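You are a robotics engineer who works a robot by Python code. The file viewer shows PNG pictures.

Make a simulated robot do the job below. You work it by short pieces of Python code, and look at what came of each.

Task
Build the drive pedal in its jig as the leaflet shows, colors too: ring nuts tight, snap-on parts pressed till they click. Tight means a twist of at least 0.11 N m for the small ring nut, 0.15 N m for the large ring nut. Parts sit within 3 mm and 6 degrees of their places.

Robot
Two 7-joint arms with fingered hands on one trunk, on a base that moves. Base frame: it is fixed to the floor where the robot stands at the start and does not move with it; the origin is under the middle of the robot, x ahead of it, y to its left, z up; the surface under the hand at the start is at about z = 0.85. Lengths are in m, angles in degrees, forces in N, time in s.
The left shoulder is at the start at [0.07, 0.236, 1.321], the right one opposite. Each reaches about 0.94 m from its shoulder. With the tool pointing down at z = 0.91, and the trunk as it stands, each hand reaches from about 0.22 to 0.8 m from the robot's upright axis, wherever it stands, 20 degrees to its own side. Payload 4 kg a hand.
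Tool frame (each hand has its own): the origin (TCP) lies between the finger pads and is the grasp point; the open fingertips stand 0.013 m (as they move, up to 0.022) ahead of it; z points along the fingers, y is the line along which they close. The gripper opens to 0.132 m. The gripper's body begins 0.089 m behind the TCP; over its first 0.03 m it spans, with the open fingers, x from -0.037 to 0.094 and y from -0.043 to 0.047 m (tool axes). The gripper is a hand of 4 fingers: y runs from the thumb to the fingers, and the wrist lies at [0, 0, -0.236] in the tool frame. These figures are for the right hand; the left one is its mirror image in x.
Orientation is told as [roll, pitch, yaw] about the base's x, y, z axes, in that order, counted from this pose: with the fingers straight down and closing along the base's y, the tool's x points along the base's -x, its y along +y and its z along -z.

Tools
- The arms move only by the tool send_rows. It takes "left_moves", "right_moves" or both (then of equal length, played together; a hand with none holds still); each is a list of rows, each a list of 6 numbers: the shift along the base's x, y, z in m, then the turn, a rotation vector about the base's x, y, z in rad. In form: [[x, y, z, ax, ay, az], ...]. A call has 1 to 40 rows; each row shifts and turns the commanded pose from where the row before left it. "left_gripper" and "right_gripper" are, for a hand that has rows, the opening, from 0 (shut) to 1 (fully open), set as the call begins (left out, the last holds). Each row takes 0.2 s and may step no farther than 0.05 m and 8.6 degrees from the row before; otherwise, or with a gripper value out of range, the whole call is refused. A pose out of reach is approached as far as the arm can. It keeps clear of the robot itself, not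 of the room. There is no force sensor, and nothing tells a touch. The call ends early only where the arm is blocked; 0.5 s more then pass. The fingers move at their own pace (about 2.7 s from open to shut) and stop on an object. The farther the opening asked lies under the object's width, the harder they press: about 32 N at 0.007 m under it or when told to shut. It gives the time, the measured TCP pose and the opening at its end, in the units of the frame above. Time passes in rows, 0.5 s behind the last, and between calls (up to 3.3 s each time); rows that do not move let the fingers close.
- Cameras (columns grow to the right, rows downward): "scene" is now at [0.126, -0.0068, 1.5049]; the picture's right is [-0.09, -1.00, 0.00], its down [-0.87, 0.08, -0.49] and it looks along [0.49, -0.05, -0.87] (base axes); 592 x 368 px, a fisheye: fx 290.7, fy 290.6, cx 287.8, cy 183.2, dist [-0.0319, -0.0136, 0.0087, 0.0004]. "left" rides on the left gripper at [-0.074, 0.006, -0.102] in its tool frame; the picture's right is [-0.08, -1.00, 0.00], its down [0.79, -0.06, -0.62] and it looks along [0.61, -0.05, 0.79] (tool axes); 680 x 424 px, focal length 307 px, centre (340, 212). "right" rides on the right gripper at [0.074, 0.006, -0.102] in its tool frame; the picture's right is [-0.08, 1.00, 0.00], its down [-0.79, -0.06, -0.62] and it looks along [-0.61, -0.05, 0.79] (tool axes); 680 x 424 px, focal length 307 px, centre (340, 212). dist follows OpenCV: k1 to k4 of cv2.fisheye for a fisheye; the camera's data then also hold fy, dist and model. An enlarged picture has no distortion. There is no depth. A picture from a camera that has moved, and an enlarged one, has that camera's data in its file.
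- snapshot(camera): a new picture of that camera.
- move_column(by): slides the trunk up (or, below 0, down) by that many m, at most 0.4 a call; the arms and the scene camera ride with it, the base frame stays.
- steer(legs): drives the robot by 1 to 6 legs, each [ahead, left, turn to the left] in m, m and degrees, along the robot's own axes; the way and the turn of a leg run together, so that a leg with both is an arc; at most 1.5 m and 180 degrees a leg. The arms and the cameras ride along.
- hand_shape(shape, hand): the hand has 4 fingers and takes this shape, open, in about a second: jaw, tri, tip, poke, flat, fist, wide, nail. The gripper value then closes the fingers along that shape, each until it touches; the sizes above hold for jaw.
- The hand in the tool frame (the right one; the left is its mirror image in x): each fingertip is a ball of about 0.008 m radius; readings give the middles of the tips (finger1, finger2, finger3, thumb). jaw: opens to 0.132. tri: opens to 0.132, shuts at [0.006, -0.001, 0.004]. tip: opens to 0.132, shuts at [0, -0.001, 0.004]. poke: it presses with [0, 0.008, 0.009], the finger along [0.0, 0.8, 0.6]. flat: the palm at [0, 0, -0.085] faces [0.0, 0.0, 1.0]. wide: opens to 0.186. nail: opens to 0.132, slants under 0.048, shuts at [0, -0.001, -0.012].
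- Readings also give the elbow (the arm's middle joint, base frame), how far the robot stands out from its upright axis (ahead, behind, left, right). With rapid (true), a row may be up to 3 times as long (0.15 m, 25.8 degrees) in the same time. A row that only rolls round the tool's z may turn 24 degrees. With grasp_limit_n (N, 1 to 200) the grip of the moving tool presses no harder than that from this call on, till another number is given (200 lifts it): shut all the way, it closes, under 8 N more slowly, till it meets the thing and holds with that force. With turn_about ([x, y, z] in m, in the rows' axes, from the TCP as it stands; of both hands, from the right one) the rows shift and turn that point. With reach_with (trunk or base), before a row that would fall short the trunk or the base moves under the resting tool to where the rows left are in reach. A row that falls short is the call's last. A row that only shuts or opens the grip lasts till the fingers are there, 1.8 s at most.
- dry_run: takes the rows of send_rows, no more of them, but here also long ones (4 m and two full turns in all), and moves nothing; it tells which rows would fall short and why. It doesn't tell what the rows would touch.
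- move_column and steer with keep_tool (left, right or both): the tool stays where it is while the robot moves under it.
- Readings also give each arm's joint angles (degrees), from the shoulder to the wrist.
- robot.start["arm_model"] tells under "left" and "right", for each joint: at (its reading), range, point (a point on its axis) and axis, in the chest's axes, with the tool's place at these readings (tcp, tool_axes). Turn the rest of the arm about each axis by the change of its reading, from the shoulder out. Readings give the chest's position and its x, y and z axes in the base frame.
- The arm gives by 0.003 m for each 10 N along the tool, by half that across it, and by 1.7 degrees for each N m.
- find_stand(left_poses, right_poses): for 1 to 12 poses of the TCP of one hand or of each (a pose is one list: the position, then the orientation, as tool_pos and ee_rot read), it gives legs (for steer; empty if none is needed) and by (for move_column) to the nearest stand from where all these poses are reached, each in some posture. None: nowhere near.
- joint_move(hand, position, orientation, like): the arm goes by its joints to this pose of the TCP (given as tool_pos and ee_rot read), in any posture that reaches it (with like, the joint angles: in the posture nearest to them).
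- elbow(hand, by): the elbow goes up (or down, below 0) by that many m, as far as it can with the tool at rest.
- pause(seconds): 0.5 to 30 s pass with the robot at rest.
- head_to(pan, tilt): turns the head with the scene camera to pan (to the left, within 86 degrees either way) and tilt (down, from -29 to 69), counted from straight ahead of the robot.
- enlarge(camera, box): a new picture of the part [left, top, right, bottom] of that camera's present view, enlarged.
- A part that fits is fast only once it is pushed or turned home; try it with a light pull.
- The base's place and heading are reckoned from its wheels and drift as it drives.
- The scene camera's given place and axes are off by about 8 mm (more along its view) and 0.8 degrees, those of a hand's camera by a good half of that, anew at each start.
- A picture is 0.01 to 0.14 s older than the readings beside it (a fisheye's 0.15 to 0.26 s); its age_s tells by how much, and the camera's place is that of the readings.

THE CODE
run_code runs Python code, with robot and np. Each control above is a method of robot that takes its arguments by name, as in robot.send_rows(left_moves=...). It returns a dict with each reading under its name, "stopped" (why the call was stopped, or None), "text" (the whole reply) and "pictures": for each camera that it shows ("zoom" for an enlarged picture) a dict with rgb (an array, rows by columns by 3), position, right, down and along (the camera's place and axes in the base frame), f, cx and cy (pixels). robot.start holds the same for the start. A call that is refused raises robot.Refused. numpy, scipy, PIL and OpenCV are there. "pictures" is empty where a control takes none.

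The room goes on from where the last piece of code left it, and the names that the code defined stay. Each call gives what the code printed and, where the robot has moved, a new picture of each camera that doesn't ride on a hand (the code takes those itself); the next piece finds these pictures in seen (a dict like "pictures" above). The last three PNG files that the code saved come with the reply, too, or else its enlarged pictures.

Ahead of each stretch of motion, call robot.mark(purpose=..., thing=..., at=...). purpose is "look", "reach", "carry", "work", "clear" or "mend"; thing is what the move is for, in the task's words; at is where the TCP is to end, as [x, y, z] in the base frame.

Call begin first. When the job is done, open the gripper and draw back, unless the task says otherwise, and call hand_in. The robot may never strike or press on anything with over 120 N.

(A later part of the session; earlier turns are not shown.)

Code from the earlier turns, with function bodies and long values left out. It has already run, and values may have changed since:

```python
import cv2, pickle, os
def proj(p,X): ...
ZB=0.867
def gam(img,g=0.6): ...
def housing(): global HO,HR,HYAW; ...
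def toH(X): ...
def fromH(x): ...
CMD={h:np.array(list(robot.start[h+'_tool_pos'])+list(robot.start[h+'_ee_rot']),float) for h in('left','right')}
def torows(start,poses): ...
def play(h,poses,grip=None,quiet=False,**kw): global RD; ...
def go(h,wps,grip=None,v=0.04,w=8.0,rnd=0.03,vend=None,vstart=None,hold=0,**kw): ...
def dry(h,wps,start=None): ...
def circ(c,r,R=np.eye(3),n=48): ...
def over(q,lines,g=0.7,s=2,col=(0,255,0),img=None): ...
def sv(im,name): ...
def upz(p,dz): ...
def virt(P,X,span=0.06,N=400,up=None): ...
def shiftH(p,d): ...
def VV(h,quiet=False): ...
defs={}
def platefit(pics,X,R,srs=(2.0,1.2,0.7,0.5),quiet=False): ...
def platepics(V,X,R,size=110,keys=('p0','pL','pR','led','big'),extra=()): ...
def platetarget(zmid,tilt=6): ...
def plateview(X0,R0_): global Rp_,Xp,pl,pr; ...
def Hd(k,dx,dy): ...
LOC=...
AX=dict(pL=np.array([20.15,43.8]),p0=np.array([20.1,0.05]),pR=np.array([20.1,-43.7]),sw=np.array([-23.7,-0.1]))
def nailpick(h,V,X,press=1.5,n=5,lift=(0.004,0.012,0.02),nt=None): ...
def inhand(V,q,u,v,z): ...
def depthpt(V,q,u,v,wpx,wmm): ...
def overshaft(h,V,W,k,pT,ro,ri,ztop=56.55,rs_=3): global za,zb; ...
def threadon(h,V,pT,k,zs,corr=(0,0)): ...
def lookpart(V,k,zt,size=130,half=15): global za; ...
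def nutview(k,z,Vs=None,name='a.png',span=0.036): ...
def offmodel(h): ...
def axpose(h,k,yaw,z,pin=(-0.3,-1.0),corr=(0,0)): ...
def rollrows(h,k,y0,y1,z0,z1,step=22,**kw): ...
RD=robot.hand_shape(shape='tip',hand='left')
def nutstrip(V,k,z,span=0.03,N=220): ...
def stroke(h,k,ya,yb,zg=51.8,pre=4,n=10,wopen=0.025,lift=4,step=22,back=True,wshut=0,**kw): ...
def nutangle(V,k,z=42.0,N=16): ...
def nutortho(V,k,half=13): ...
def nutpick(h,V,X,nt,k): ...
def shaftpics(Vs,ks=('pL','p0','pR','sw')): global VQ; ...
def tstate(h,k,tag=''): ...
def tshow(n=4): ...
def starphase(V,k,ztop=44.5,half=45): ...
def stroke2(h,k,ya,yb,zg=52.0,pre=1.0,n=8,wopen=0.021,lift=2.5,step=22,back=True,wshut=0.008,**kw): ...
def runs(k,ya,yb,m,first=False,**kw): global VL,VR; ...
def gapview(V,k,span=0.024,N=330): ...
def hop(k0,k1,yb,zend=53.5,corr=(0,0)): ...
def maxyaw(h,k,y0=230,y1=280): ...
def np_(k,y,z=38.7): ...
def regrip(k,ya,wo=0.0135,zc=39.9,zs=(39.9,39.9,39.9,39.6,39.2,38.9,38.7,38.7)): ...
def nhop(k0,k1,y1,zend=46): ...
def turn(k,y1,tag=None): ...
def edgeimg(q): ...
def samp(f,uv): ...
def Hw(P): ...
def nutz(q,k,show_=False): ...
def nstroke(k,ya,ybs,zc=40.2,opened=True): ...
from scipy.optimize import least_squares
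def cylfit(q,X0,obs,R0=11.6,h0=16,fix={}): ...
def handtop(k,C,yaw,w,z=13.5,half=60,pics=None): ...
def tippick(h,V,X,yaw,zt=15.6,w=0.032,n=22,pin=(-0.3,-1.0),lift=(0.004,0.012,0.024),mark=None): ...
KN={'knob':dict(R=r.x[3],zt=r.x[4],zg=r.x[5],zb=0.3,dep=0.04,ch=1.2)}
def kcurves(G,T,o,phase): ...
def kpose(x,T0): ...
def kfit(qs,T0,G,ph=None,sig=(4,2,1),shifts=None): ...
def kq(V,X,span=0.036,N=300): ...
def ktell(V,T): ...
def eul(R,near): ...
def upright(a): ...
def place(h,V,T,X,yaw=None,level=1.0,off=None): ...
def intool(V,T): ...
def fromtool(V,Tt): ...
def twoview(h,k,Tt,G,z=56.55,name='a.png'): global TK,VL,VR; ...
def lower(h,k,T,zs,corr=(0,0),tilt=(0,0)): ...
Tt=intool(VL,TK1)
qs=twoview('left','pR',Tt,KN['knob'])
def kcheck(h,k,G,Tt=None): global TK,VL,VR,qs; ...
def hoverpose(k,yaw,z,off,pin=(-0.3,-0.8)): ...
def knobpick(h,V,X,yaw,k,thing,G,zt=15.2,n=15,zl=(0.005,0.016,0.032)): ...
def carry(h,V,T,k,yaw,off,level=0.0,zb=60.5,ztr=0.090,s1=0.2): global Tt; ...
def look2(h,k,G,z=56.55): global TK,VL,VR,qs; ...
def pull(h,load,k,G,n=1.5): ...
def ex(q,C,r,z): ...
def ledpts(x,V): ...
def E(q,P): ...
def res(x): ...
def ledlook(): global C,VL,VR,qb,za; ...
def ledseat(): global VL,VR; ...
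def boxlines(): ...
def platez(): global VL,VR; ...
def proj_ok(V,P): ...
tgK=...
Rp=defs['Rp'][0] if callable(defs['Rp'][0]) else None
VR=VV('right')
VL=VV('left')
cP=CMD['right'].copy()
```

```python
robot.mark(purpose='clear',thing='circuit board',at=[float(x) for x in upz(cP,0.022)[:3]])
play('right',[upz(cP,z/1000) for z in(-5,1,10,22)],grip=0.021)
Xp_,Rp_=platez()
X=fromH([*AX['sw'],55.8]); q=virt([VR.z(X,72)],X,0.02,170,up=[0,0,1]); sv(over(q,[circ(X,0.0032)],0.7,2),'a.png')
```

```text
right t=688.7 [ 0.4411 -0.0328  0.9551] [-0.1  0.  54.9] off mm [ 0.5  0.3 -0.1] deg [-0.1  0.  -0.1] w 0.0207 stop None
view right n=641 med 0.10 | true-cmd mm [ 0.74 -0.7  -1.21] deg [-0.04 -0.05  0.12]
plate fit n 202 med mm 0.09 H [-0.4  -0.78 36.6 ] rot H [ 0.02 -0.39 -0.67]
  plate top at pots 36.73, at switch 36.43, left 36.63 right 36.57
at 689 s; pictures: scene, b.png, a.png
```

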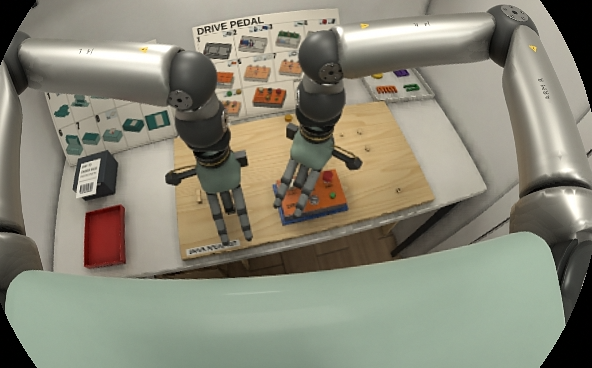

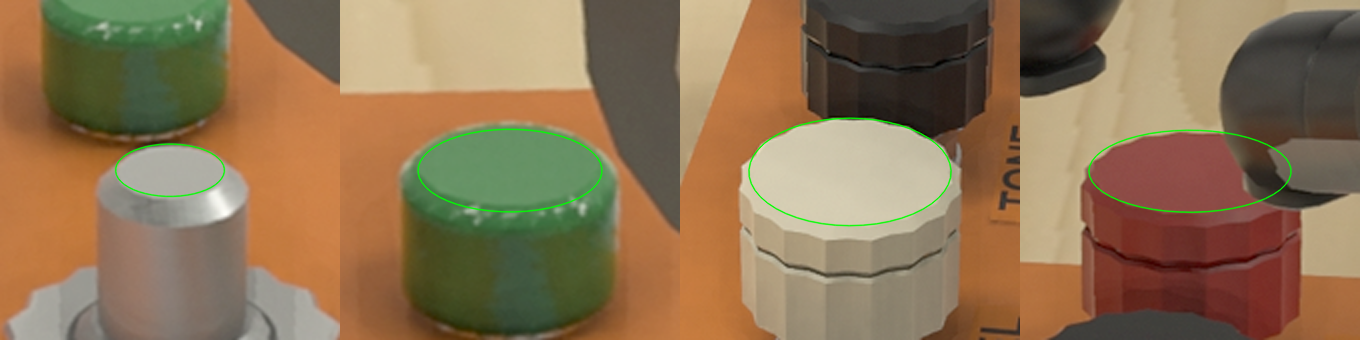

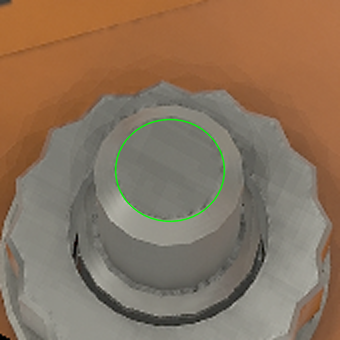

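```python
c0=CMD['right'].copy(); hv=hoverpose('cap',48,22,(-1.0,-0.2,-0.5),pin=(0,-1.3))
w2=c0+(hv-c0)*0.75; w2[2]=ZB+0.07
wps=[w2,upz(hv,0.012),hv]; r=dry('right',wps+[upz(hv,-0.015)])
if 'every row is in reach' in r['text']:
    robot.mark(purpose='reach',thing='gold cap',at=[float(x) for x in LOC['cap']+[0,0,0.007]])
    go('right',wps,grip=0.022,v=0.04,rnd=0.02,vend=0.007)
    VR=VV('right'); qc=kq(VR,LOC['cap']+[0,0,0.006]); sv(cv2.resize(gam(qc['rgb'],0.6),None,fx=2,fy=2,interpolation=cv2.INTER_CUBIC),'a.png'); sv(over(VR.z(LOC['cap'],260),[],0.7,1),'b.png'); print(VR.toT(LOC['cap']))
```

```text
every row is in reach
right fingertips at the last pose, as now bent (base frame): [[0.582, 0.044, 0.889], [0.661, 0.004, 0.888], [0.614, 0.078, 0.889], [0.689, -0.021, 0.889]]
right t=691.5 [ 0.6753 -0.0072  0.8911] [-0.2  0.  48.2] off mm [ 0.6  0.9 -1.6] deg [-0.2  0.   0.2] w 0.0207 stop None
view right n=22 med 0.06 | true-cmd mm [ 0.66 -1.25 -0.32] deg [-0.34  0.11  0.17]
[ 0.2817  0.7714 22.1787]
at 692 s; pictures: scene, a.png, b.png
```

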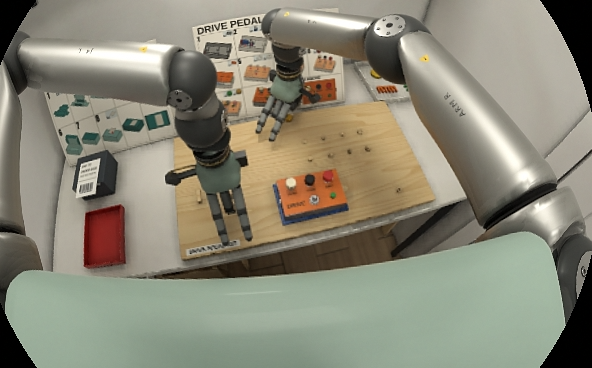

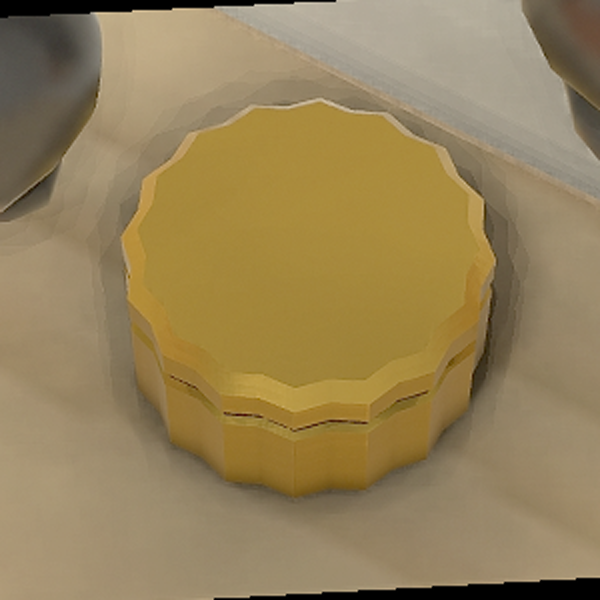

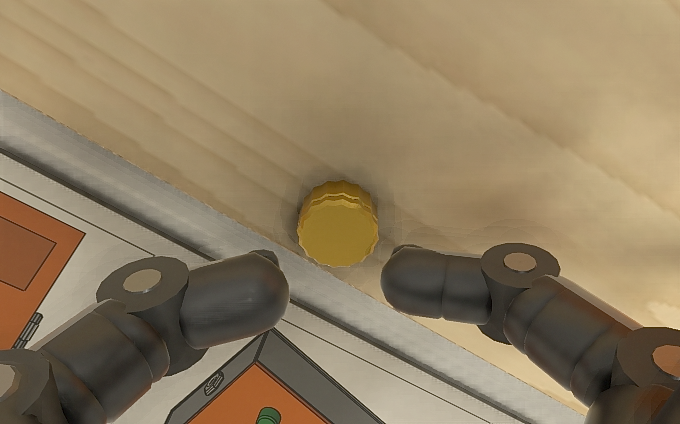

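```python
pts=[(0,'t',296,412),(0,'g',296,431),(0,'b',296,497),(1,'t',369,404),(1,'g',368,423),(1,'b',368,489),(2,'t',433,369),(2,'g',432,390),(2,'b',428,458),(3,'t',478,319),(3,'b',470,412),(-1,'t',224,395),(-1,'g',224,414),(-1,'b',226,481),(-2,'t',168,355),(-2,'g',168,376),(-2,'b',171,446),(-3,'t',132,300),(-4,'t',122,240),(4,'t',495,262),(8,'t',319,99),(7,'t',384,112),(-7,'t',252,105)]
Xc=LOC['cap'].copy(); d=toH(qc['position'])-toH(Xc); a0=np.arctan2(d[1],d[0])
def res(x):
    o=[]
    for i,l,u,v in pts:
        a=x[2]+i*np.pi/8; P=Xc+HR@np.array([x[0]+x[3]*np.cos(a),x[1]+x[3]*np.sin(a),{'t':x[4],'g':x[5],'b':0.3}[l]])/1000
        o+=list(proj(qc,P)[0]*2-[u,v])
    return o
r=least_squares(res,[0,0,a0,10.5,11,8.5]); print(np.round(r.x,2),np.std(r.fun))
KN['cap']=dict(R=r.x[3],zt=r.x[4],zg=r.x[5],zb=0.3,dep=0.045,ch=1.1); Xc=Xc+HR@np.r_[r.x[:2],0]/1000; hc=r.x[4]+1.1
print('top in tool',VR.toT(Xc+[0,0,hc/1000]),RD['right_fingertips'])
```

```text
[ 0.61 -0.18 -2.64 10.84 10.96  8.64] 1.5335660956494752
top in tool [-0.0496  0.1714 10.1252] [[0.0232, 0.1026, -0.0122], [0.0003, 0.0178, -0.0109], [-0.0226, 0.1018, -0.0121], [0.0009, -0.0202, -0.0114]]
at 692 s; pictures: none, as the robot has not moved
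```

```python
Xt=Xc+[0,0,hc/1000]
c0=CMD['right'].copy(); tg=c0.copy(); tg[:3]+=Xt-VR.fromT([0,-1.2,-5.7])
m=tg.copy(); m[2]=tg[2]+0.55*(c0[2]-tg[2]); play('right',[m,upz(tg,0.0025),tg])
VR=VV('right'); q1=kq(VR,VR.fromT([0,-1.2,0])); TK,ph,ims,sc=kfit([q1],(HR.copy(),VR.fromT([0,-1.2,hc-5.7])),KN['cap']); ktell(VR,TK); print(sc,'expected',VR.toT(Xc)); sv(ims[0],'a.png')
```

```text
right t=692.4 [ 0.6731 -0.0067  0.8773] [-0.1  0.1 48.2] off mm [-0.7  0.5  0.5] deg [-0.1  0.1  0.2] w 0.0207 stop None
view right n=16 med 0.04 | true-cmd mm [ 1.05 -1.11  0.32] deg [-0.27  0.13  0.17]
 bottom H [253.43  -8.48  -0.81] tilt H deg [-0.4  0.8] | in tool [ 0.02 -1.35  7.81] axis [-0.1  0.6]
1.630061734431098 expected [ 0.3398 -0.938   6.9945]
at 692 s; pictures: scene, a.png
```

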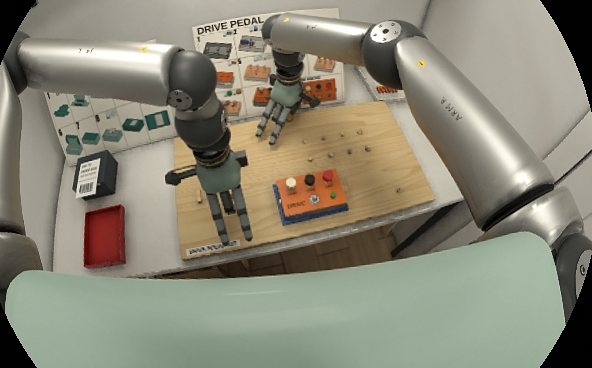

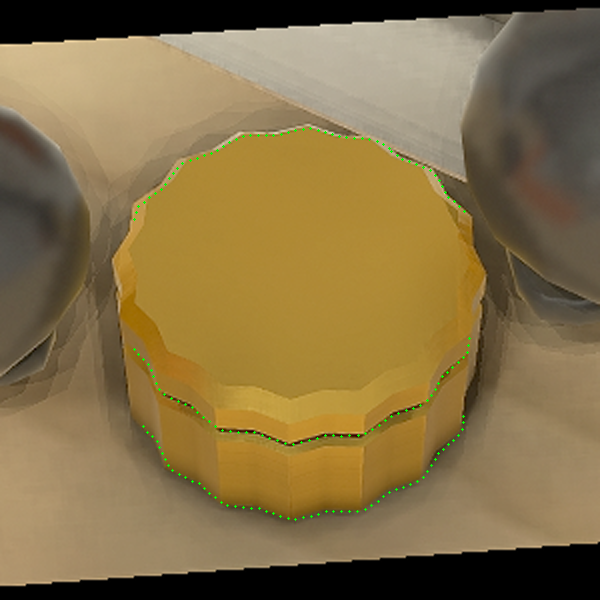

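```python
t2=upz(tg,-0.0007)
play('right',[t2]*5,grip=0,grasp_limit_n=7); print(RD['right_fingertips'])
robot.mark(purpose='carry',thing='gold cap',at=[float(x) for x in fromH([*AX['sw'],54])])
play('right',[upz(t2,z) for z in(0.005,0.014,0.028)]); print(RD['right_fingertips'])
VR=VV('right'); q1=kq(VR,VR.fromT([0,-1.2,0])); TK,ph,ims,sc=kfit([q1],(HR.copy(),VR.fromT([0,-1.2,6.6])),KN['cap']); ktell(VR,TK); print(sc); sv(ims[0],'a.png')
```

```text
right t=694.0 [ 0.6732 -0.0067  0.8754] [-0.2  0.1 48.2] off mm [-0.6  0.5 -0.7] deg [-0.2  0.1  0.2] w 0.0162 stop None
[[0.0231, 0.0906, -0.0033], [0.0006, 0.016, -0.0113], [-0.0231, 0.0928, -0.0037], [0.0004, -0.018, -0.0127]]
right t=695.1 [ 0.6723 -0.0076  0.9037] [-0.2  0.  48.2] off mm [-1.5 -0.4 -0.4] deg [-0.2  0.   0.2] w 0.0153 stop None
[[0.0235, 0.0806, 0.0022], [0.0006, 0.016, -0.0113], [-0.0234, 0.0896, -0.0013], [0.0002, -0.0169, -0.012]]
view right n=24 med 0.05 | true-cmd mm [ 0.04 -1.39 -0.47] deg [-0.31  0.04  0.18]
 bottom H [252.15  -7.64  26.5 ] tilt H deg [-2.   1.7] | in tool [-0.42 -0.43  7.  ] axis [0.5 2.3]
1.8001846759688953
at 695 s; pictures: scene, a.png
```

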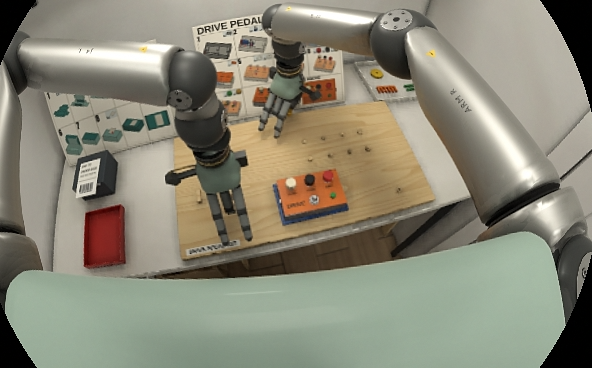

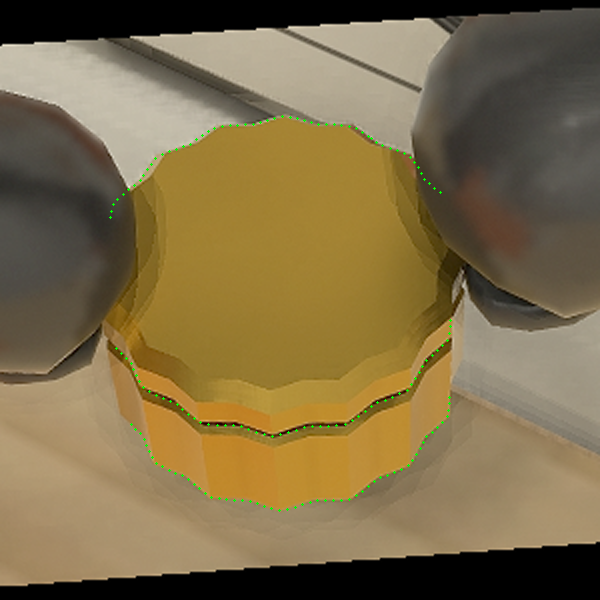

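```python
carry('right',VR,TK,'sw',55,(1.0,-0.2,-0.5),level=0.7,zb=59.5,ztr=0.083,s1=0.35)
look2('right','sw',KN['cap'],z=55.8); print(RD['right_fingertips'])
```

```text
every row is in reach
right fingertips at the last pose, as now bent (base frame): [[0.318, -0.012, 0.937], [0.385, -0.031, 0.948], [0.338, 0.031, 0.941], [0.412, -0.05, 0.948]]
right t=698.1 [ 0.3988 -0.041   0.9367] [ 1.9  0.2 55.1] off mm [ 0.6 -1.  -0.5] deg [ 0.1 -0.1  0.1] w 0.0153 stop None
view left n=430 med 0.10 | true-cmd mm [-2.58 -1.18  1.81] deg [ 0.15  0.22 -0.47]
view right n=539 med 0.12 | true-cmd mm [ 2.07 -0.58 -0.27] deg [ 0.05 -0.14  0.07]
 bottom H [-23.39  -0.48  59.12] tilt H deg [ 0.3 -0.5] | in tool [-0.63 -0.27  7.61] axis [0.3 1.3]
 axis [-24.38  -0.27] score 1.6278150341478155
[[0.0235, 0.0779, 0.0044], [0.0006, 0.016, -0.0113], [-0.0227, 0.0824, 0.0022], [0.0002, -0.0169, -0.012]]
at 698 s; pictures: scene, a.png
```

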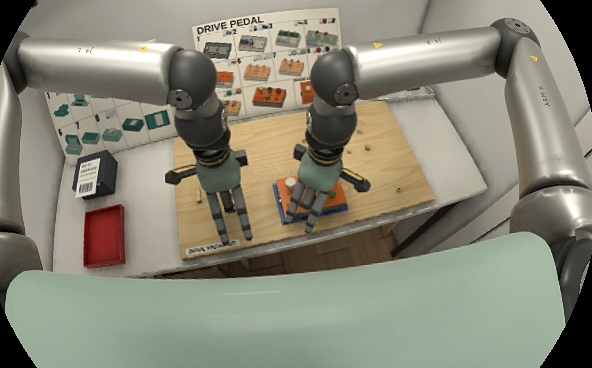

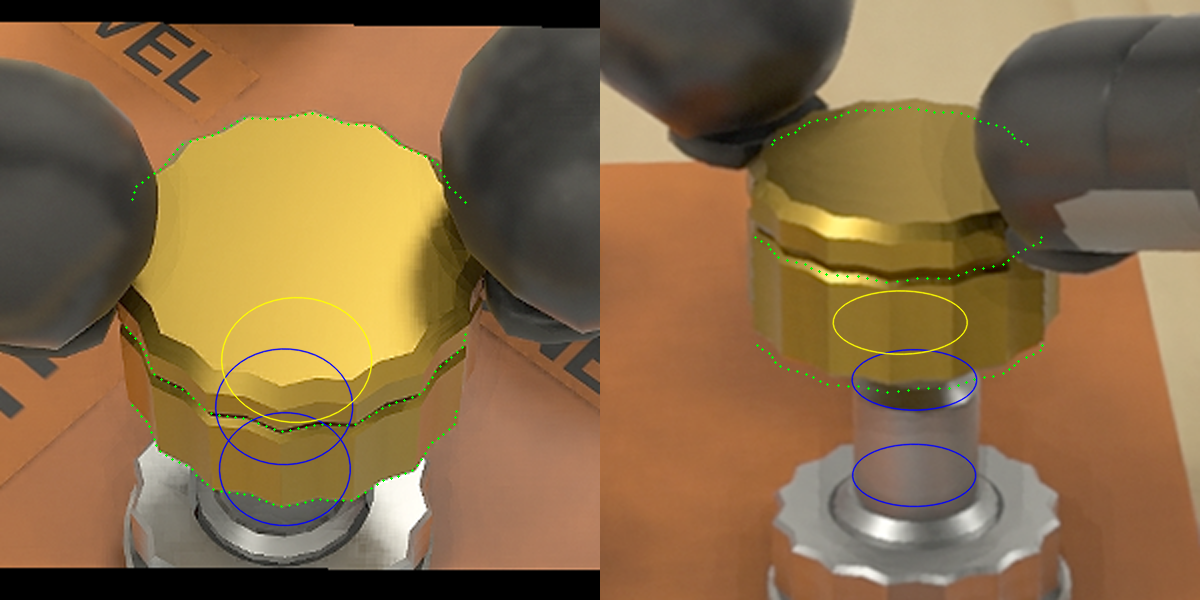

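```python
c0=CMD['right'].copy()
play('right',[shiftH(c0,[-0.8,0.45,z-59.6]) for z in(57.8,55.8,53.5,51)])
look2('right','sw',KN['cap'],z=55.8)
```

```text
right t=699.4 [ 0.3979 -0.0397  0.9281] [ 1.9  0.2 55.1] off mm [ 0.6  0.  -0.5] deg [ 0.1 -0.1  0.1] w 0.0153 stop None
view left n=399 med 0.10 | true-cmd mm [-2.55 -1.15  1.85] deg [ 0.14  0.22 -0.46]
view right n=494 med 0.12 | true-cmd mm [ 1.98 -0.51 -0.44] deg [ 0.06 -0.14  0.07]
 bottom H [-24.29  -0.01  50.41] tilt H deg [ 0.3 -0.2] | in tool [-0.56 -0.3   7.56] axis [0.2 1.5]
 axis [-24.38  -0.27] score 1.7359653402077384
at 699 s; pictures: scene, a.png
```

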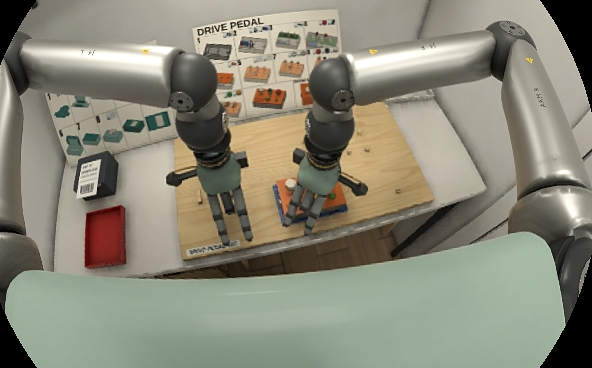

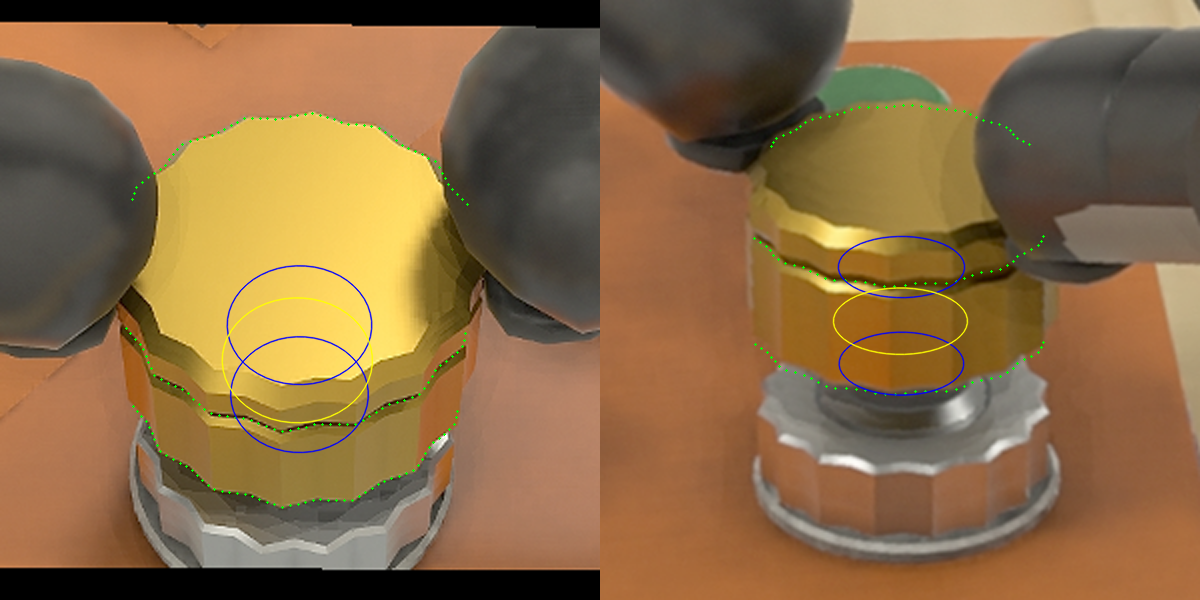

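```python
cP=CMD['right'].copy()
robot.mark(purpose='work',thing='gold cap on the footswitch',at=[float(x) for x in upz(cP,-0.0033)[:3]])
play('right',[upz(cP,-z/1000) for z in (1.2,2.3,3.0)],grip=0,grasp_limit_n=28)
V=kcheck('right','sw',KN['cap'],Tt)
```

```text
right t=700.1 [ 0.3989 -0.0401  0.9256] [ 1.9  0.2 55.1] off mm [ 1.6 -0.4  0. ] deg [ 0.1 -0.1  0.1] w 0.013 stop None
view left n=438 med 0.11 | true-cmd mm [-2.6  -1.04  1.81] deg [ 0.13  0.23 -0.45]
 bottom H [-24.22   0.26  47.35] tilt H deg [ 1.7 -1.4] | in tool [-0.58 -0.38  7.91] axis [ 0.  -0.4]
at 700 s; pictures: scene, a.png
```

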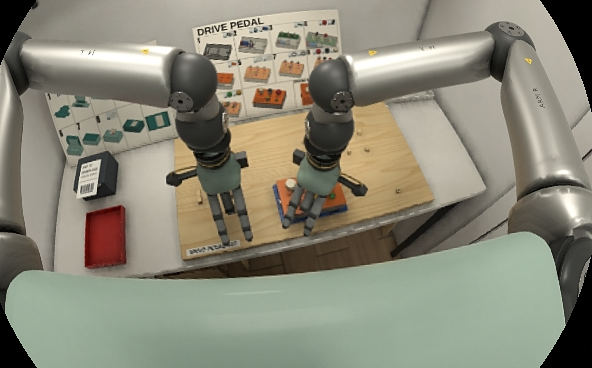

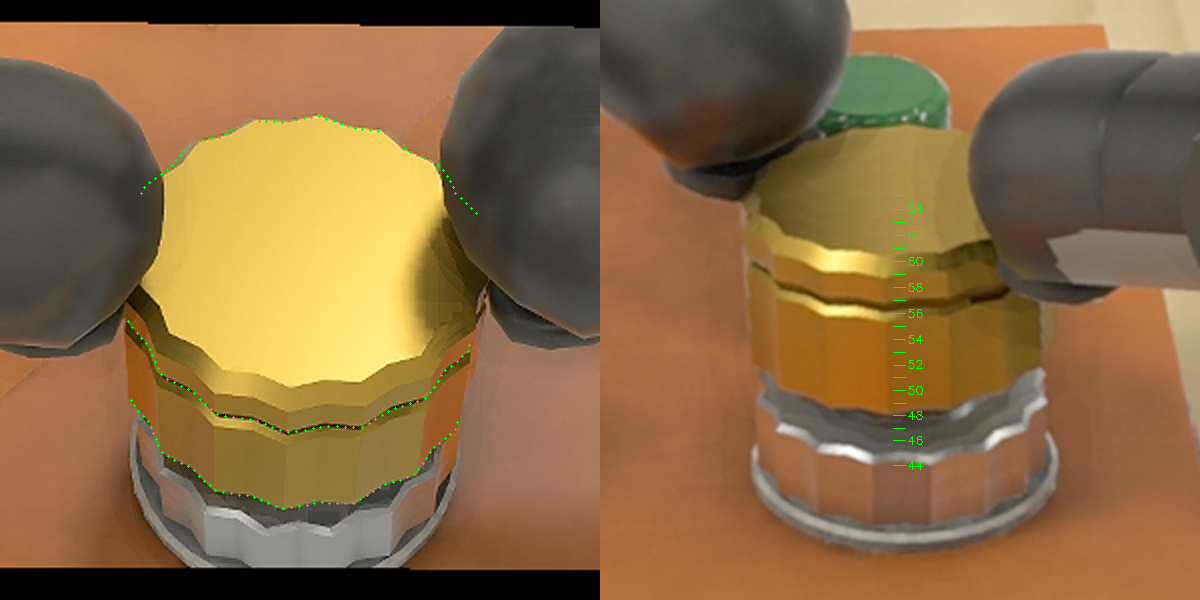

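```python
play('right',[upz(cP,-z/1000) for z in (5,7,9,10.5)])
V=kcheck('right','sw',KN['cap'],Tt)
```

```text
right t=701.0 [ 0.3973 -0.0387  0.9246] [ 1.7  0.1 55.1] off mm [-0.   1.   6.5] deg [-0.1 -0.2  0.1] w 0.0141 stop None
view left n=462 med 0.10 | true-cmd mm [-3.17 -1.26  1.87] deg [ 0.09  0.23 -0.46]
 bottom H [-24.19   0.27  47.23] tilt H deg [ 0.  -0.4] | in tool [-0.66 -0.26  7.69] axis [0.4 1.4]
at 701 s; pictures: scene, a.png
```

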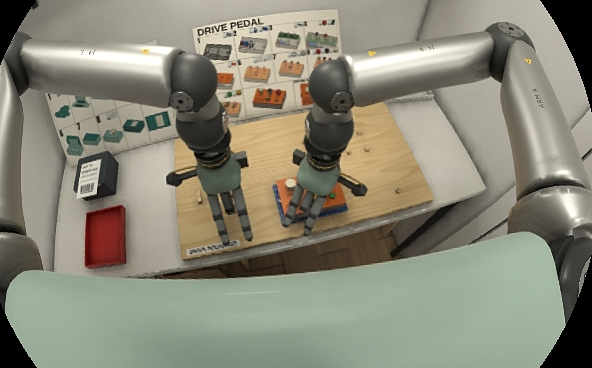

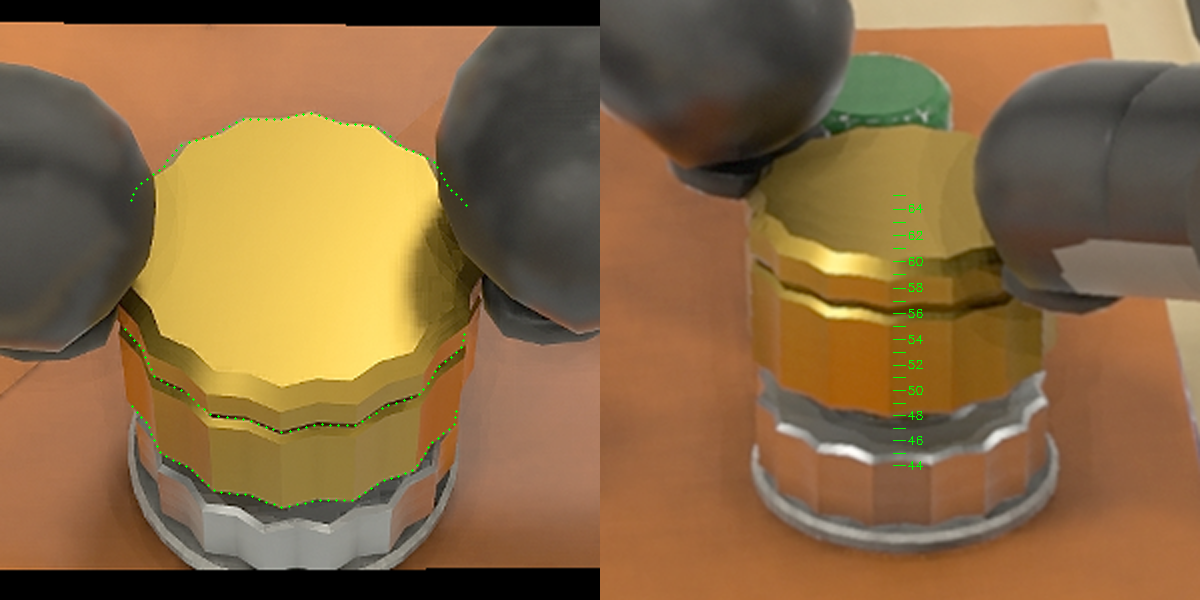

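```python
q_before=qs[1]
play('right',[upz(cP,-z/1000) for z in (12.5,14.2)])
V=kcheck('right','sw',KN['cap'],Tt)
```

```text
right t=701.7 [ 0.3964 -0.0399  0.9229] [ 1.6 -0.1 55.1] off mm [-0.9 -0.2  8.5] deg [-0.2 -0.4  0.1] w 0.0165 stop None
view left n=465 med 0.09 | true-cmd mm [-3.6  -1.36  2.05] deg [ 0.07  0.23 -0.47]
 bottom H [-24.25   0.36  47.32] tilt H deg [-0.  -0.4] | in tool [-0.56  0.05  6.32] axis [0.2 1.4]
at 702 s; pictures: scene, a.png
```

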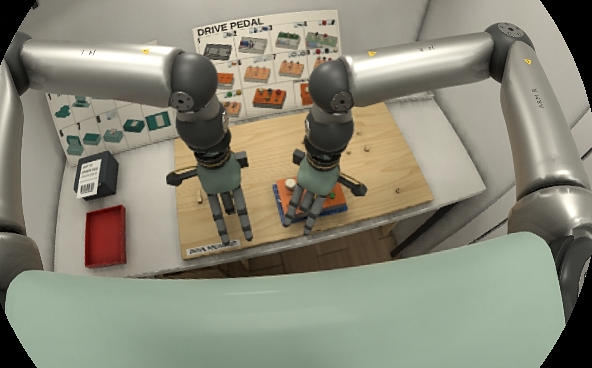

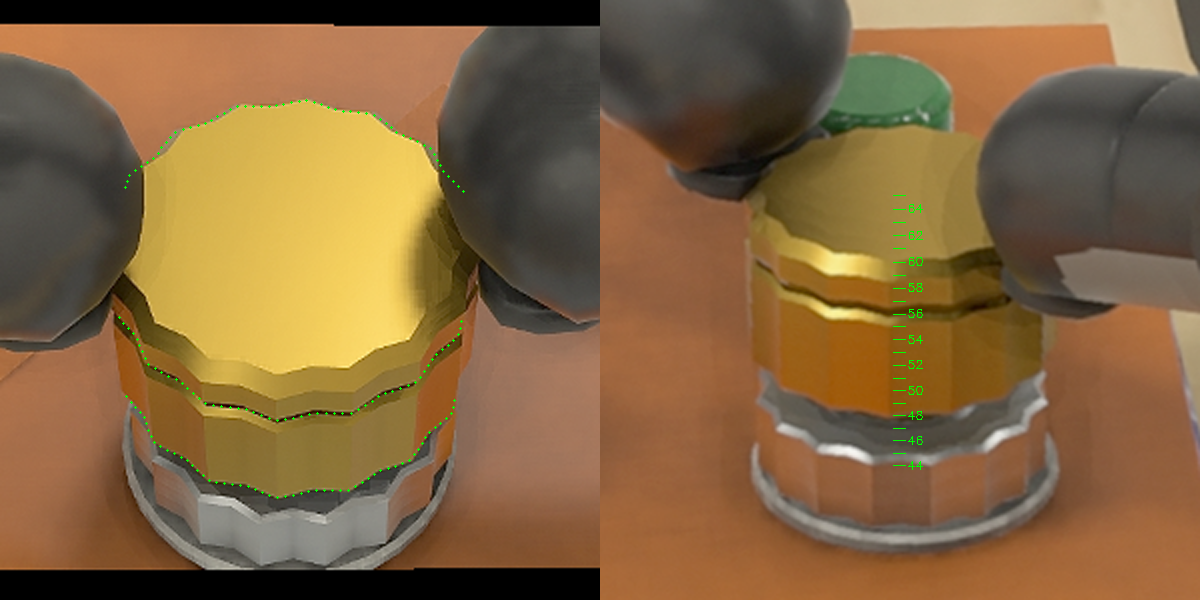

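```python
play('right',[upz(cP,-z/1000) for z in (10,6,3.6)],quiet=True)
print(RD['right_tool_pos'],CMD['right'][:3],RD['right_grip_width'])
c2=CMD['right'].copy()
play('right',[c2]*3,grip=0,grasp_limit_n=1.2); print(RD['right_fingertips'])
V=kcheck('right','sw',KN['cap'],Tt)
imA=cv2.imread('a.png')
play('right',[upz(c2,z/1000) for z in (0.8,1.6)]); print(RD['right_fingertips'])
V=kcheck('right','sw',KN['cap'],Tt)
imB=cv2.imread('a.png'); cv2.imwrite('a.png',np.vstack([imA,imB]))
```

```text
[0.398, -0.0383, 0.9267] [ 0.3973 -0.0397  0.925 ] 0.0134
right t=703.6 [ 0.398  -0.0383  0.9267] [ 1.8  0.2 55.1] off mm [0.7 1.4 1.7] deg [-0.  -0.1  0.1] w 0.0146 stop None
[[0.0221, 0.0807, 0.002], [0.0009, 0.0161, -0.0108], [-0.0231, 0.0883, -0.0006], [0.0004, -0.0174, -0.0118]]
view left n=478 med 0.10 | true-cmd mm [-2.54 -1.09  1.89] deg [ 0.13  0.23 -0.45]
 bottom H [-24.15   0.36  47.31] tilt H deg [ 0.1 -0.5] | in tool [-0.69 -0.47  7.7 ] axis [0.5 1.5]
right t=704.5 [ 0.398  -0.0383  0.9269] [ 1.9  0.2 55.1] off mm [0.7 1.4 0.3] deg [ 0.1 -0.1  0.1] w 0.0145 stop None
[[0.0224, 0.097, -0.0071], [0.0009, 0.0161, -0.0108], [-0.0232, 0.0992, -0.0086], [0.0004, -0.0179, -0.0124]]
view left n=413 med 0.10 | true-cmd mm [-2.56 -1.16  1.89] deg [ 0.14  0.22 -0.46]
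 bottom H [-24.09   0.42  47.16] tilt H deg [-0.  -0.5] | in tool [-0.78 -0.46  8.04] axis [0.6 1.6]
at 704 s; pictures: scene, a.png
```

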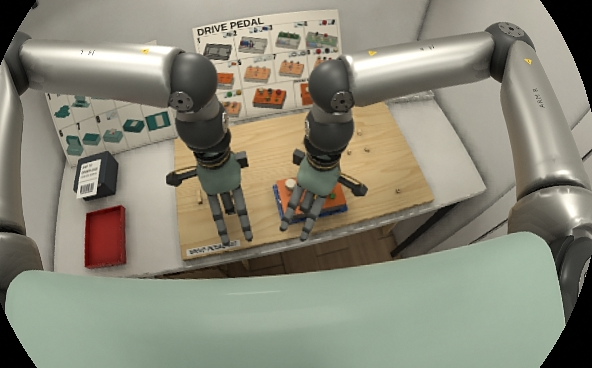

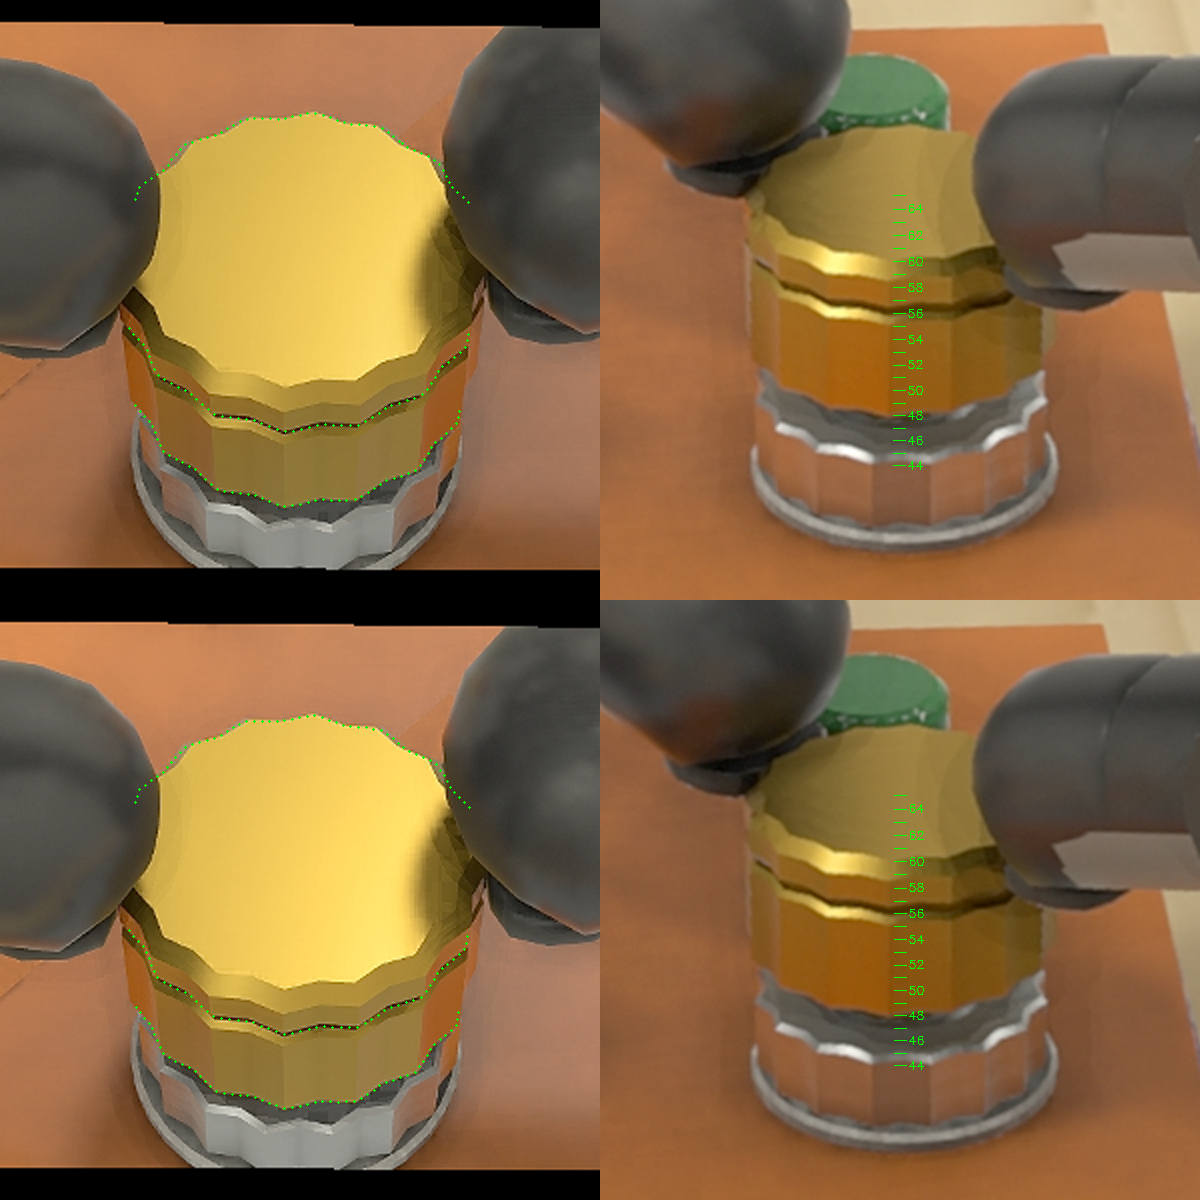

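```python
play('right',[upz(c2,z/1000) for z in (2.3,3.0)]); print(RD['right_fingertips'])
V=kcheck('right','sw',KN['cap'],Tt)
imC=cv2.imread('a.png'); cv2.imwrite('a.png',np.vstack([imB,imC]))
```

```text
right t=705.1 [ 0.3982 -0.0394  0.9265] [ 1.8  0.2 55.1] off mm [ 0.9  0.3 -1.5] deg [-0.  -0.1  0.1] w 0.0147 stop None
[[0.0229, 0.0978, -0.0079], [0.0001, 0.0157, -0.0105], [-0.0225, 0.0975, -0.0078], [-0.0006, -0.0173, -0.0119]]
view left n=446 med 0.10 | true-cmd mm [-2.41 -1.14  1.87] deg [ 0.15  0.22 -0.46]
 bottom H [-24.08   0.44  47.15] tilt H deg [ 0.1 -0.6] | in tool [-0.78 -0.38  9.2 ] axis [0.6 1.4]
at 705 s; pictures: scene, a.png
```

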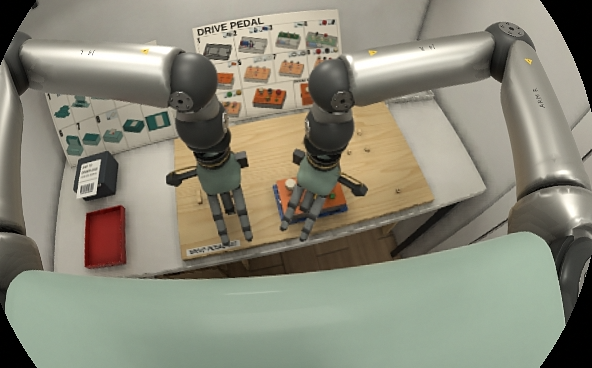

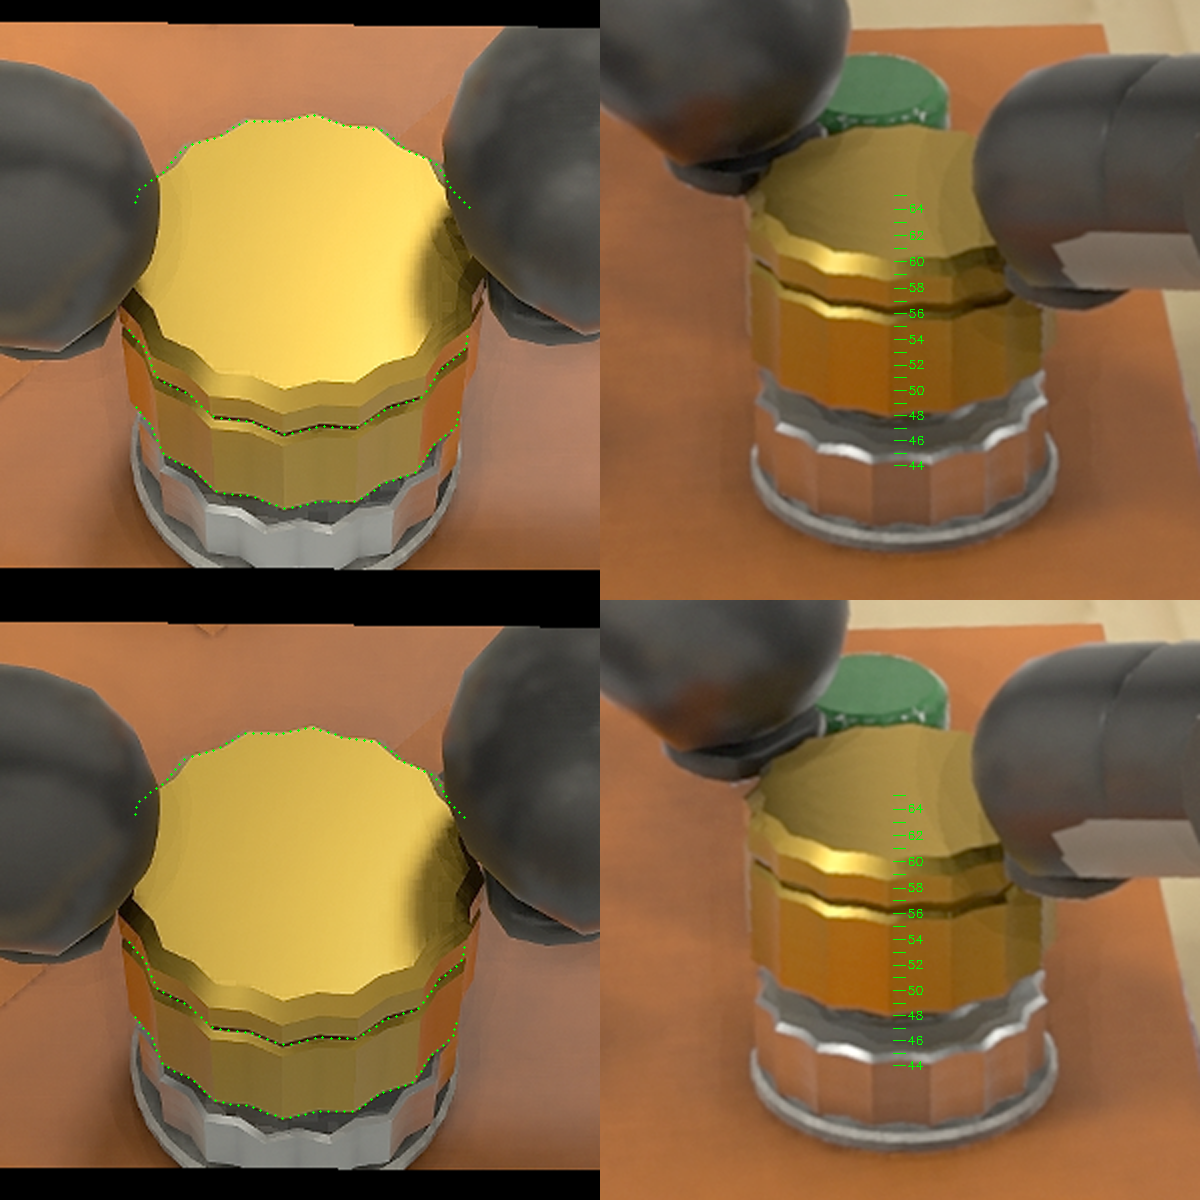

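```python
c3=upz(cP,-0.0035)
robot.mark(purpose='work',thing='gold cap (light pull to check the click)',at=[float(x) for x in c3[:3]])
play('right',[CMD['right'].copy(),upz(cP,-0.002),c3],grip=0.019,quiet=True)
play('right',[c3],grip=0,grasp_limit_n=6); print(RD['right_fingertips'])
V=kcheck('right','sw',KN['cap'],Tt)
imA=cv2.imread('a.png')
```

```text
right t=707.7 [ 0.3983 -0.0395  0.9242] [ 1.8  0.2 55.1] off mm [ 1.   0.2 -0.9] deg [-0.  -0.1  0.1] w 0.0154 stop None
[[0.0229, 0.0951, -0.0062], [0.0005, 0.0144, -0.0109], [-0.0232, 0.0953, -0.0058], [-0.0002, -0.0174, -0.0118]]
view left n=376 med 0.10 | true-cmd mm [-2.54 -1.15  1.77] deg [ 0.14  0.22 -0.45]
 bottom H [-24.15   0.34  47.29] tilt H deg [-0.  -0.6] | in tool [-0.77 -0.78  7.3 ] axis [0.6 1.5]
at 708 s; pictures: scene, a.png
```

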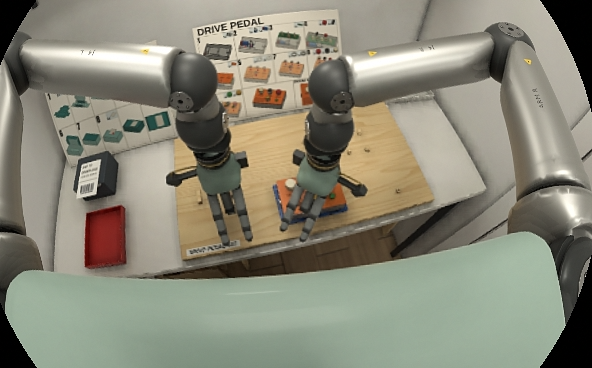

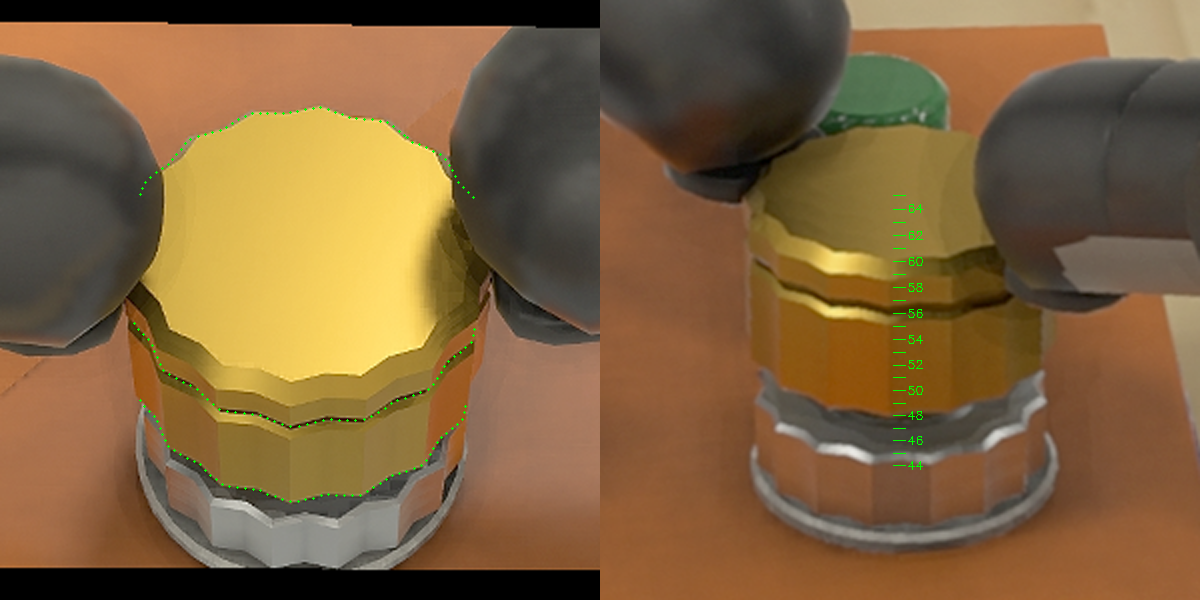

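```python
play('right',[upz(c3,z/1000) for z in (1.0,1.8)]); print(RD['right_fingertips'])
V=kcheck('right','sw',KN['cap'],Tt)
imB=cv2.imread('a.png'); cv2.imwrite('a.png',np.vstack([imA,imB]))
```

```text
right t=708.6 [ 0.3969 -0.0406  0.9259] [ 1.8  0.2 55.1] off mm [-0.4 -0.9 -1. ] deg [-0.  -0.1  0.1] w 0.0142 stop None
[[0.0239, 0.0853, 0.0014], [0.0003, 0.0148, -0.0102], [-0.0232, 0.0794, 0.0024], [-0.0002, -0.0174, -0.0118]]
view left n=401 med 0.10 | true-cmd mm [-2.48 -1.13  1.8 ] deg [ 0.15  0.23 -0.46]
 bottom H [-24.09   0.41  47.17] tilt H deg [ 0.1 -0.6] | in tool [-0.86 -0.88  8.19] axis [0.6 1.4]
at 709 s; pictures: scene, a.png
```

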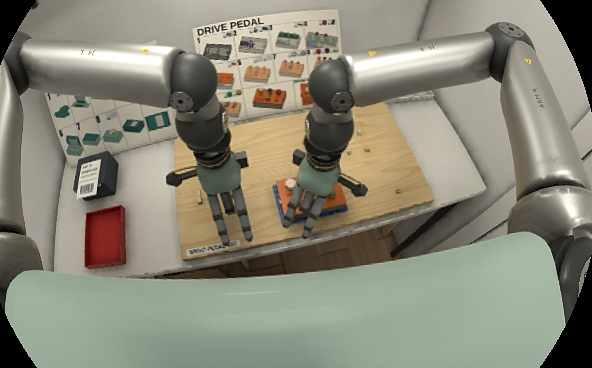

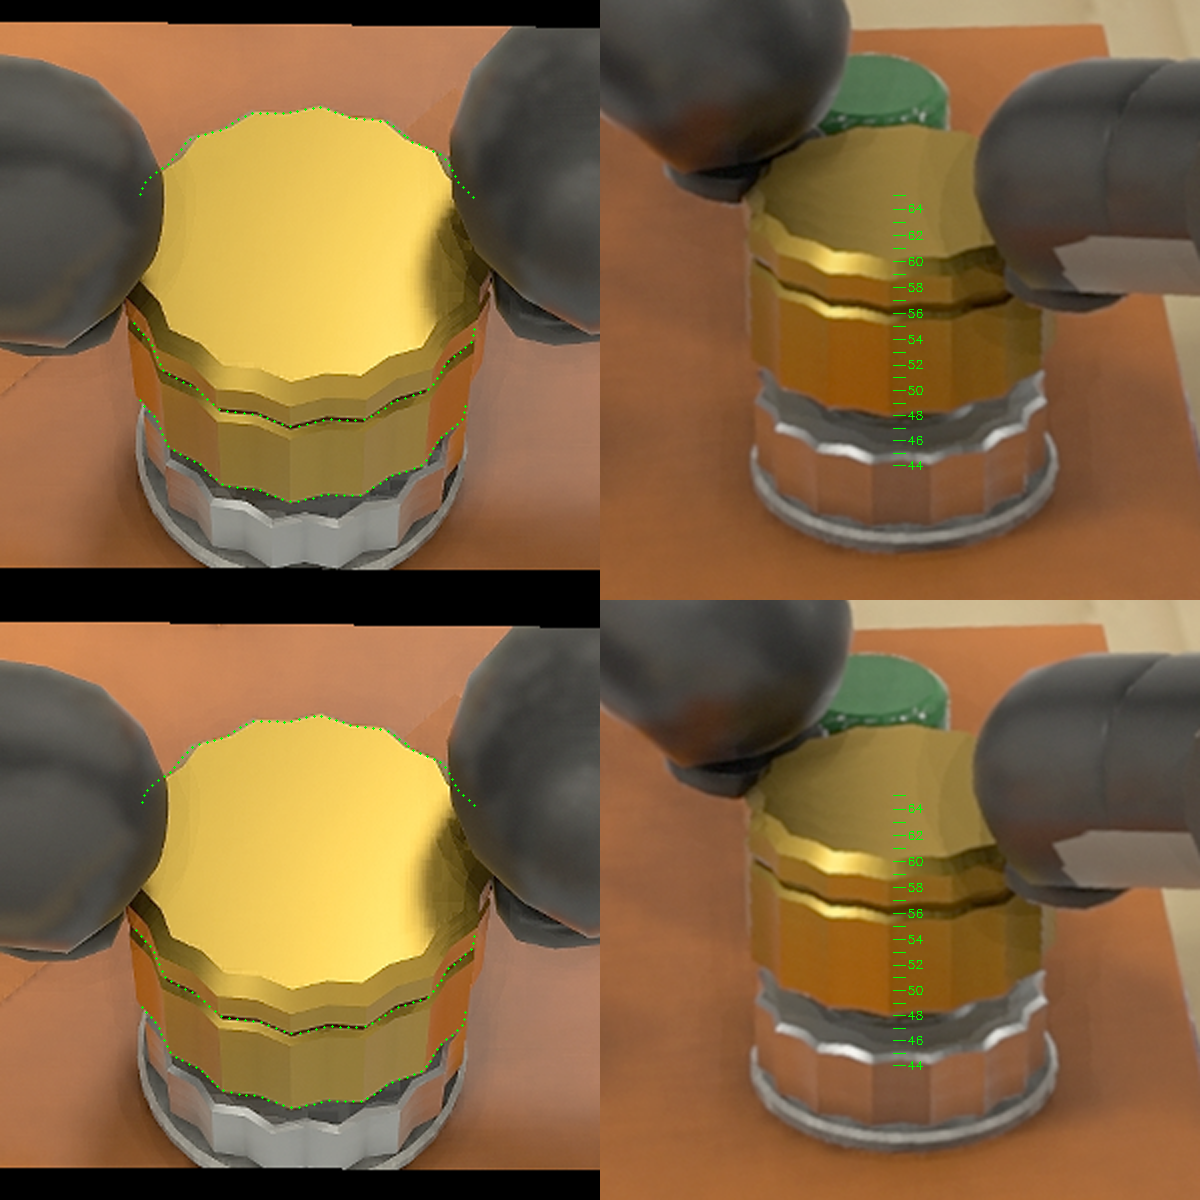

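```python
play('right',[upz(c3,z/1000) for z in (2.4,2.9)]); print(RD['right_fingertips'])
V=kcheck('right','sw',KN['cap'],Tt)
imC=cv2.imread('a.png'); cv2.imwrite('a.png',np.vstack([imB,imC]))
```

```text
right t=709.3 [ 0.397  -0.0407  0.9261] [ 1.8  0.3 55. ] off mm [-0.3 -1.  -1.9] deg [-0. -0. -0.] w 0.014 stop None
[[0.0228, 0.0797, 0.0028], [0.0003, 0.0148, -0.0102], [-0.0236, 0.0773, 0.0038], [-0.0002, -0.0174, -0.0118]]
view left n=438 med 0.10 | true-cmd mm [-2.35 -1.15  1.84] deg [ 0.16  0.22 -0.45]
 bottom H [-24.15   0.36  47.3 ] tilt H deg [ 0.1 -0.5] | in tool [-0.79 -0.75  8.34] axis [0.6 1.5]
at 709 s; pictures: scene, a.png
```

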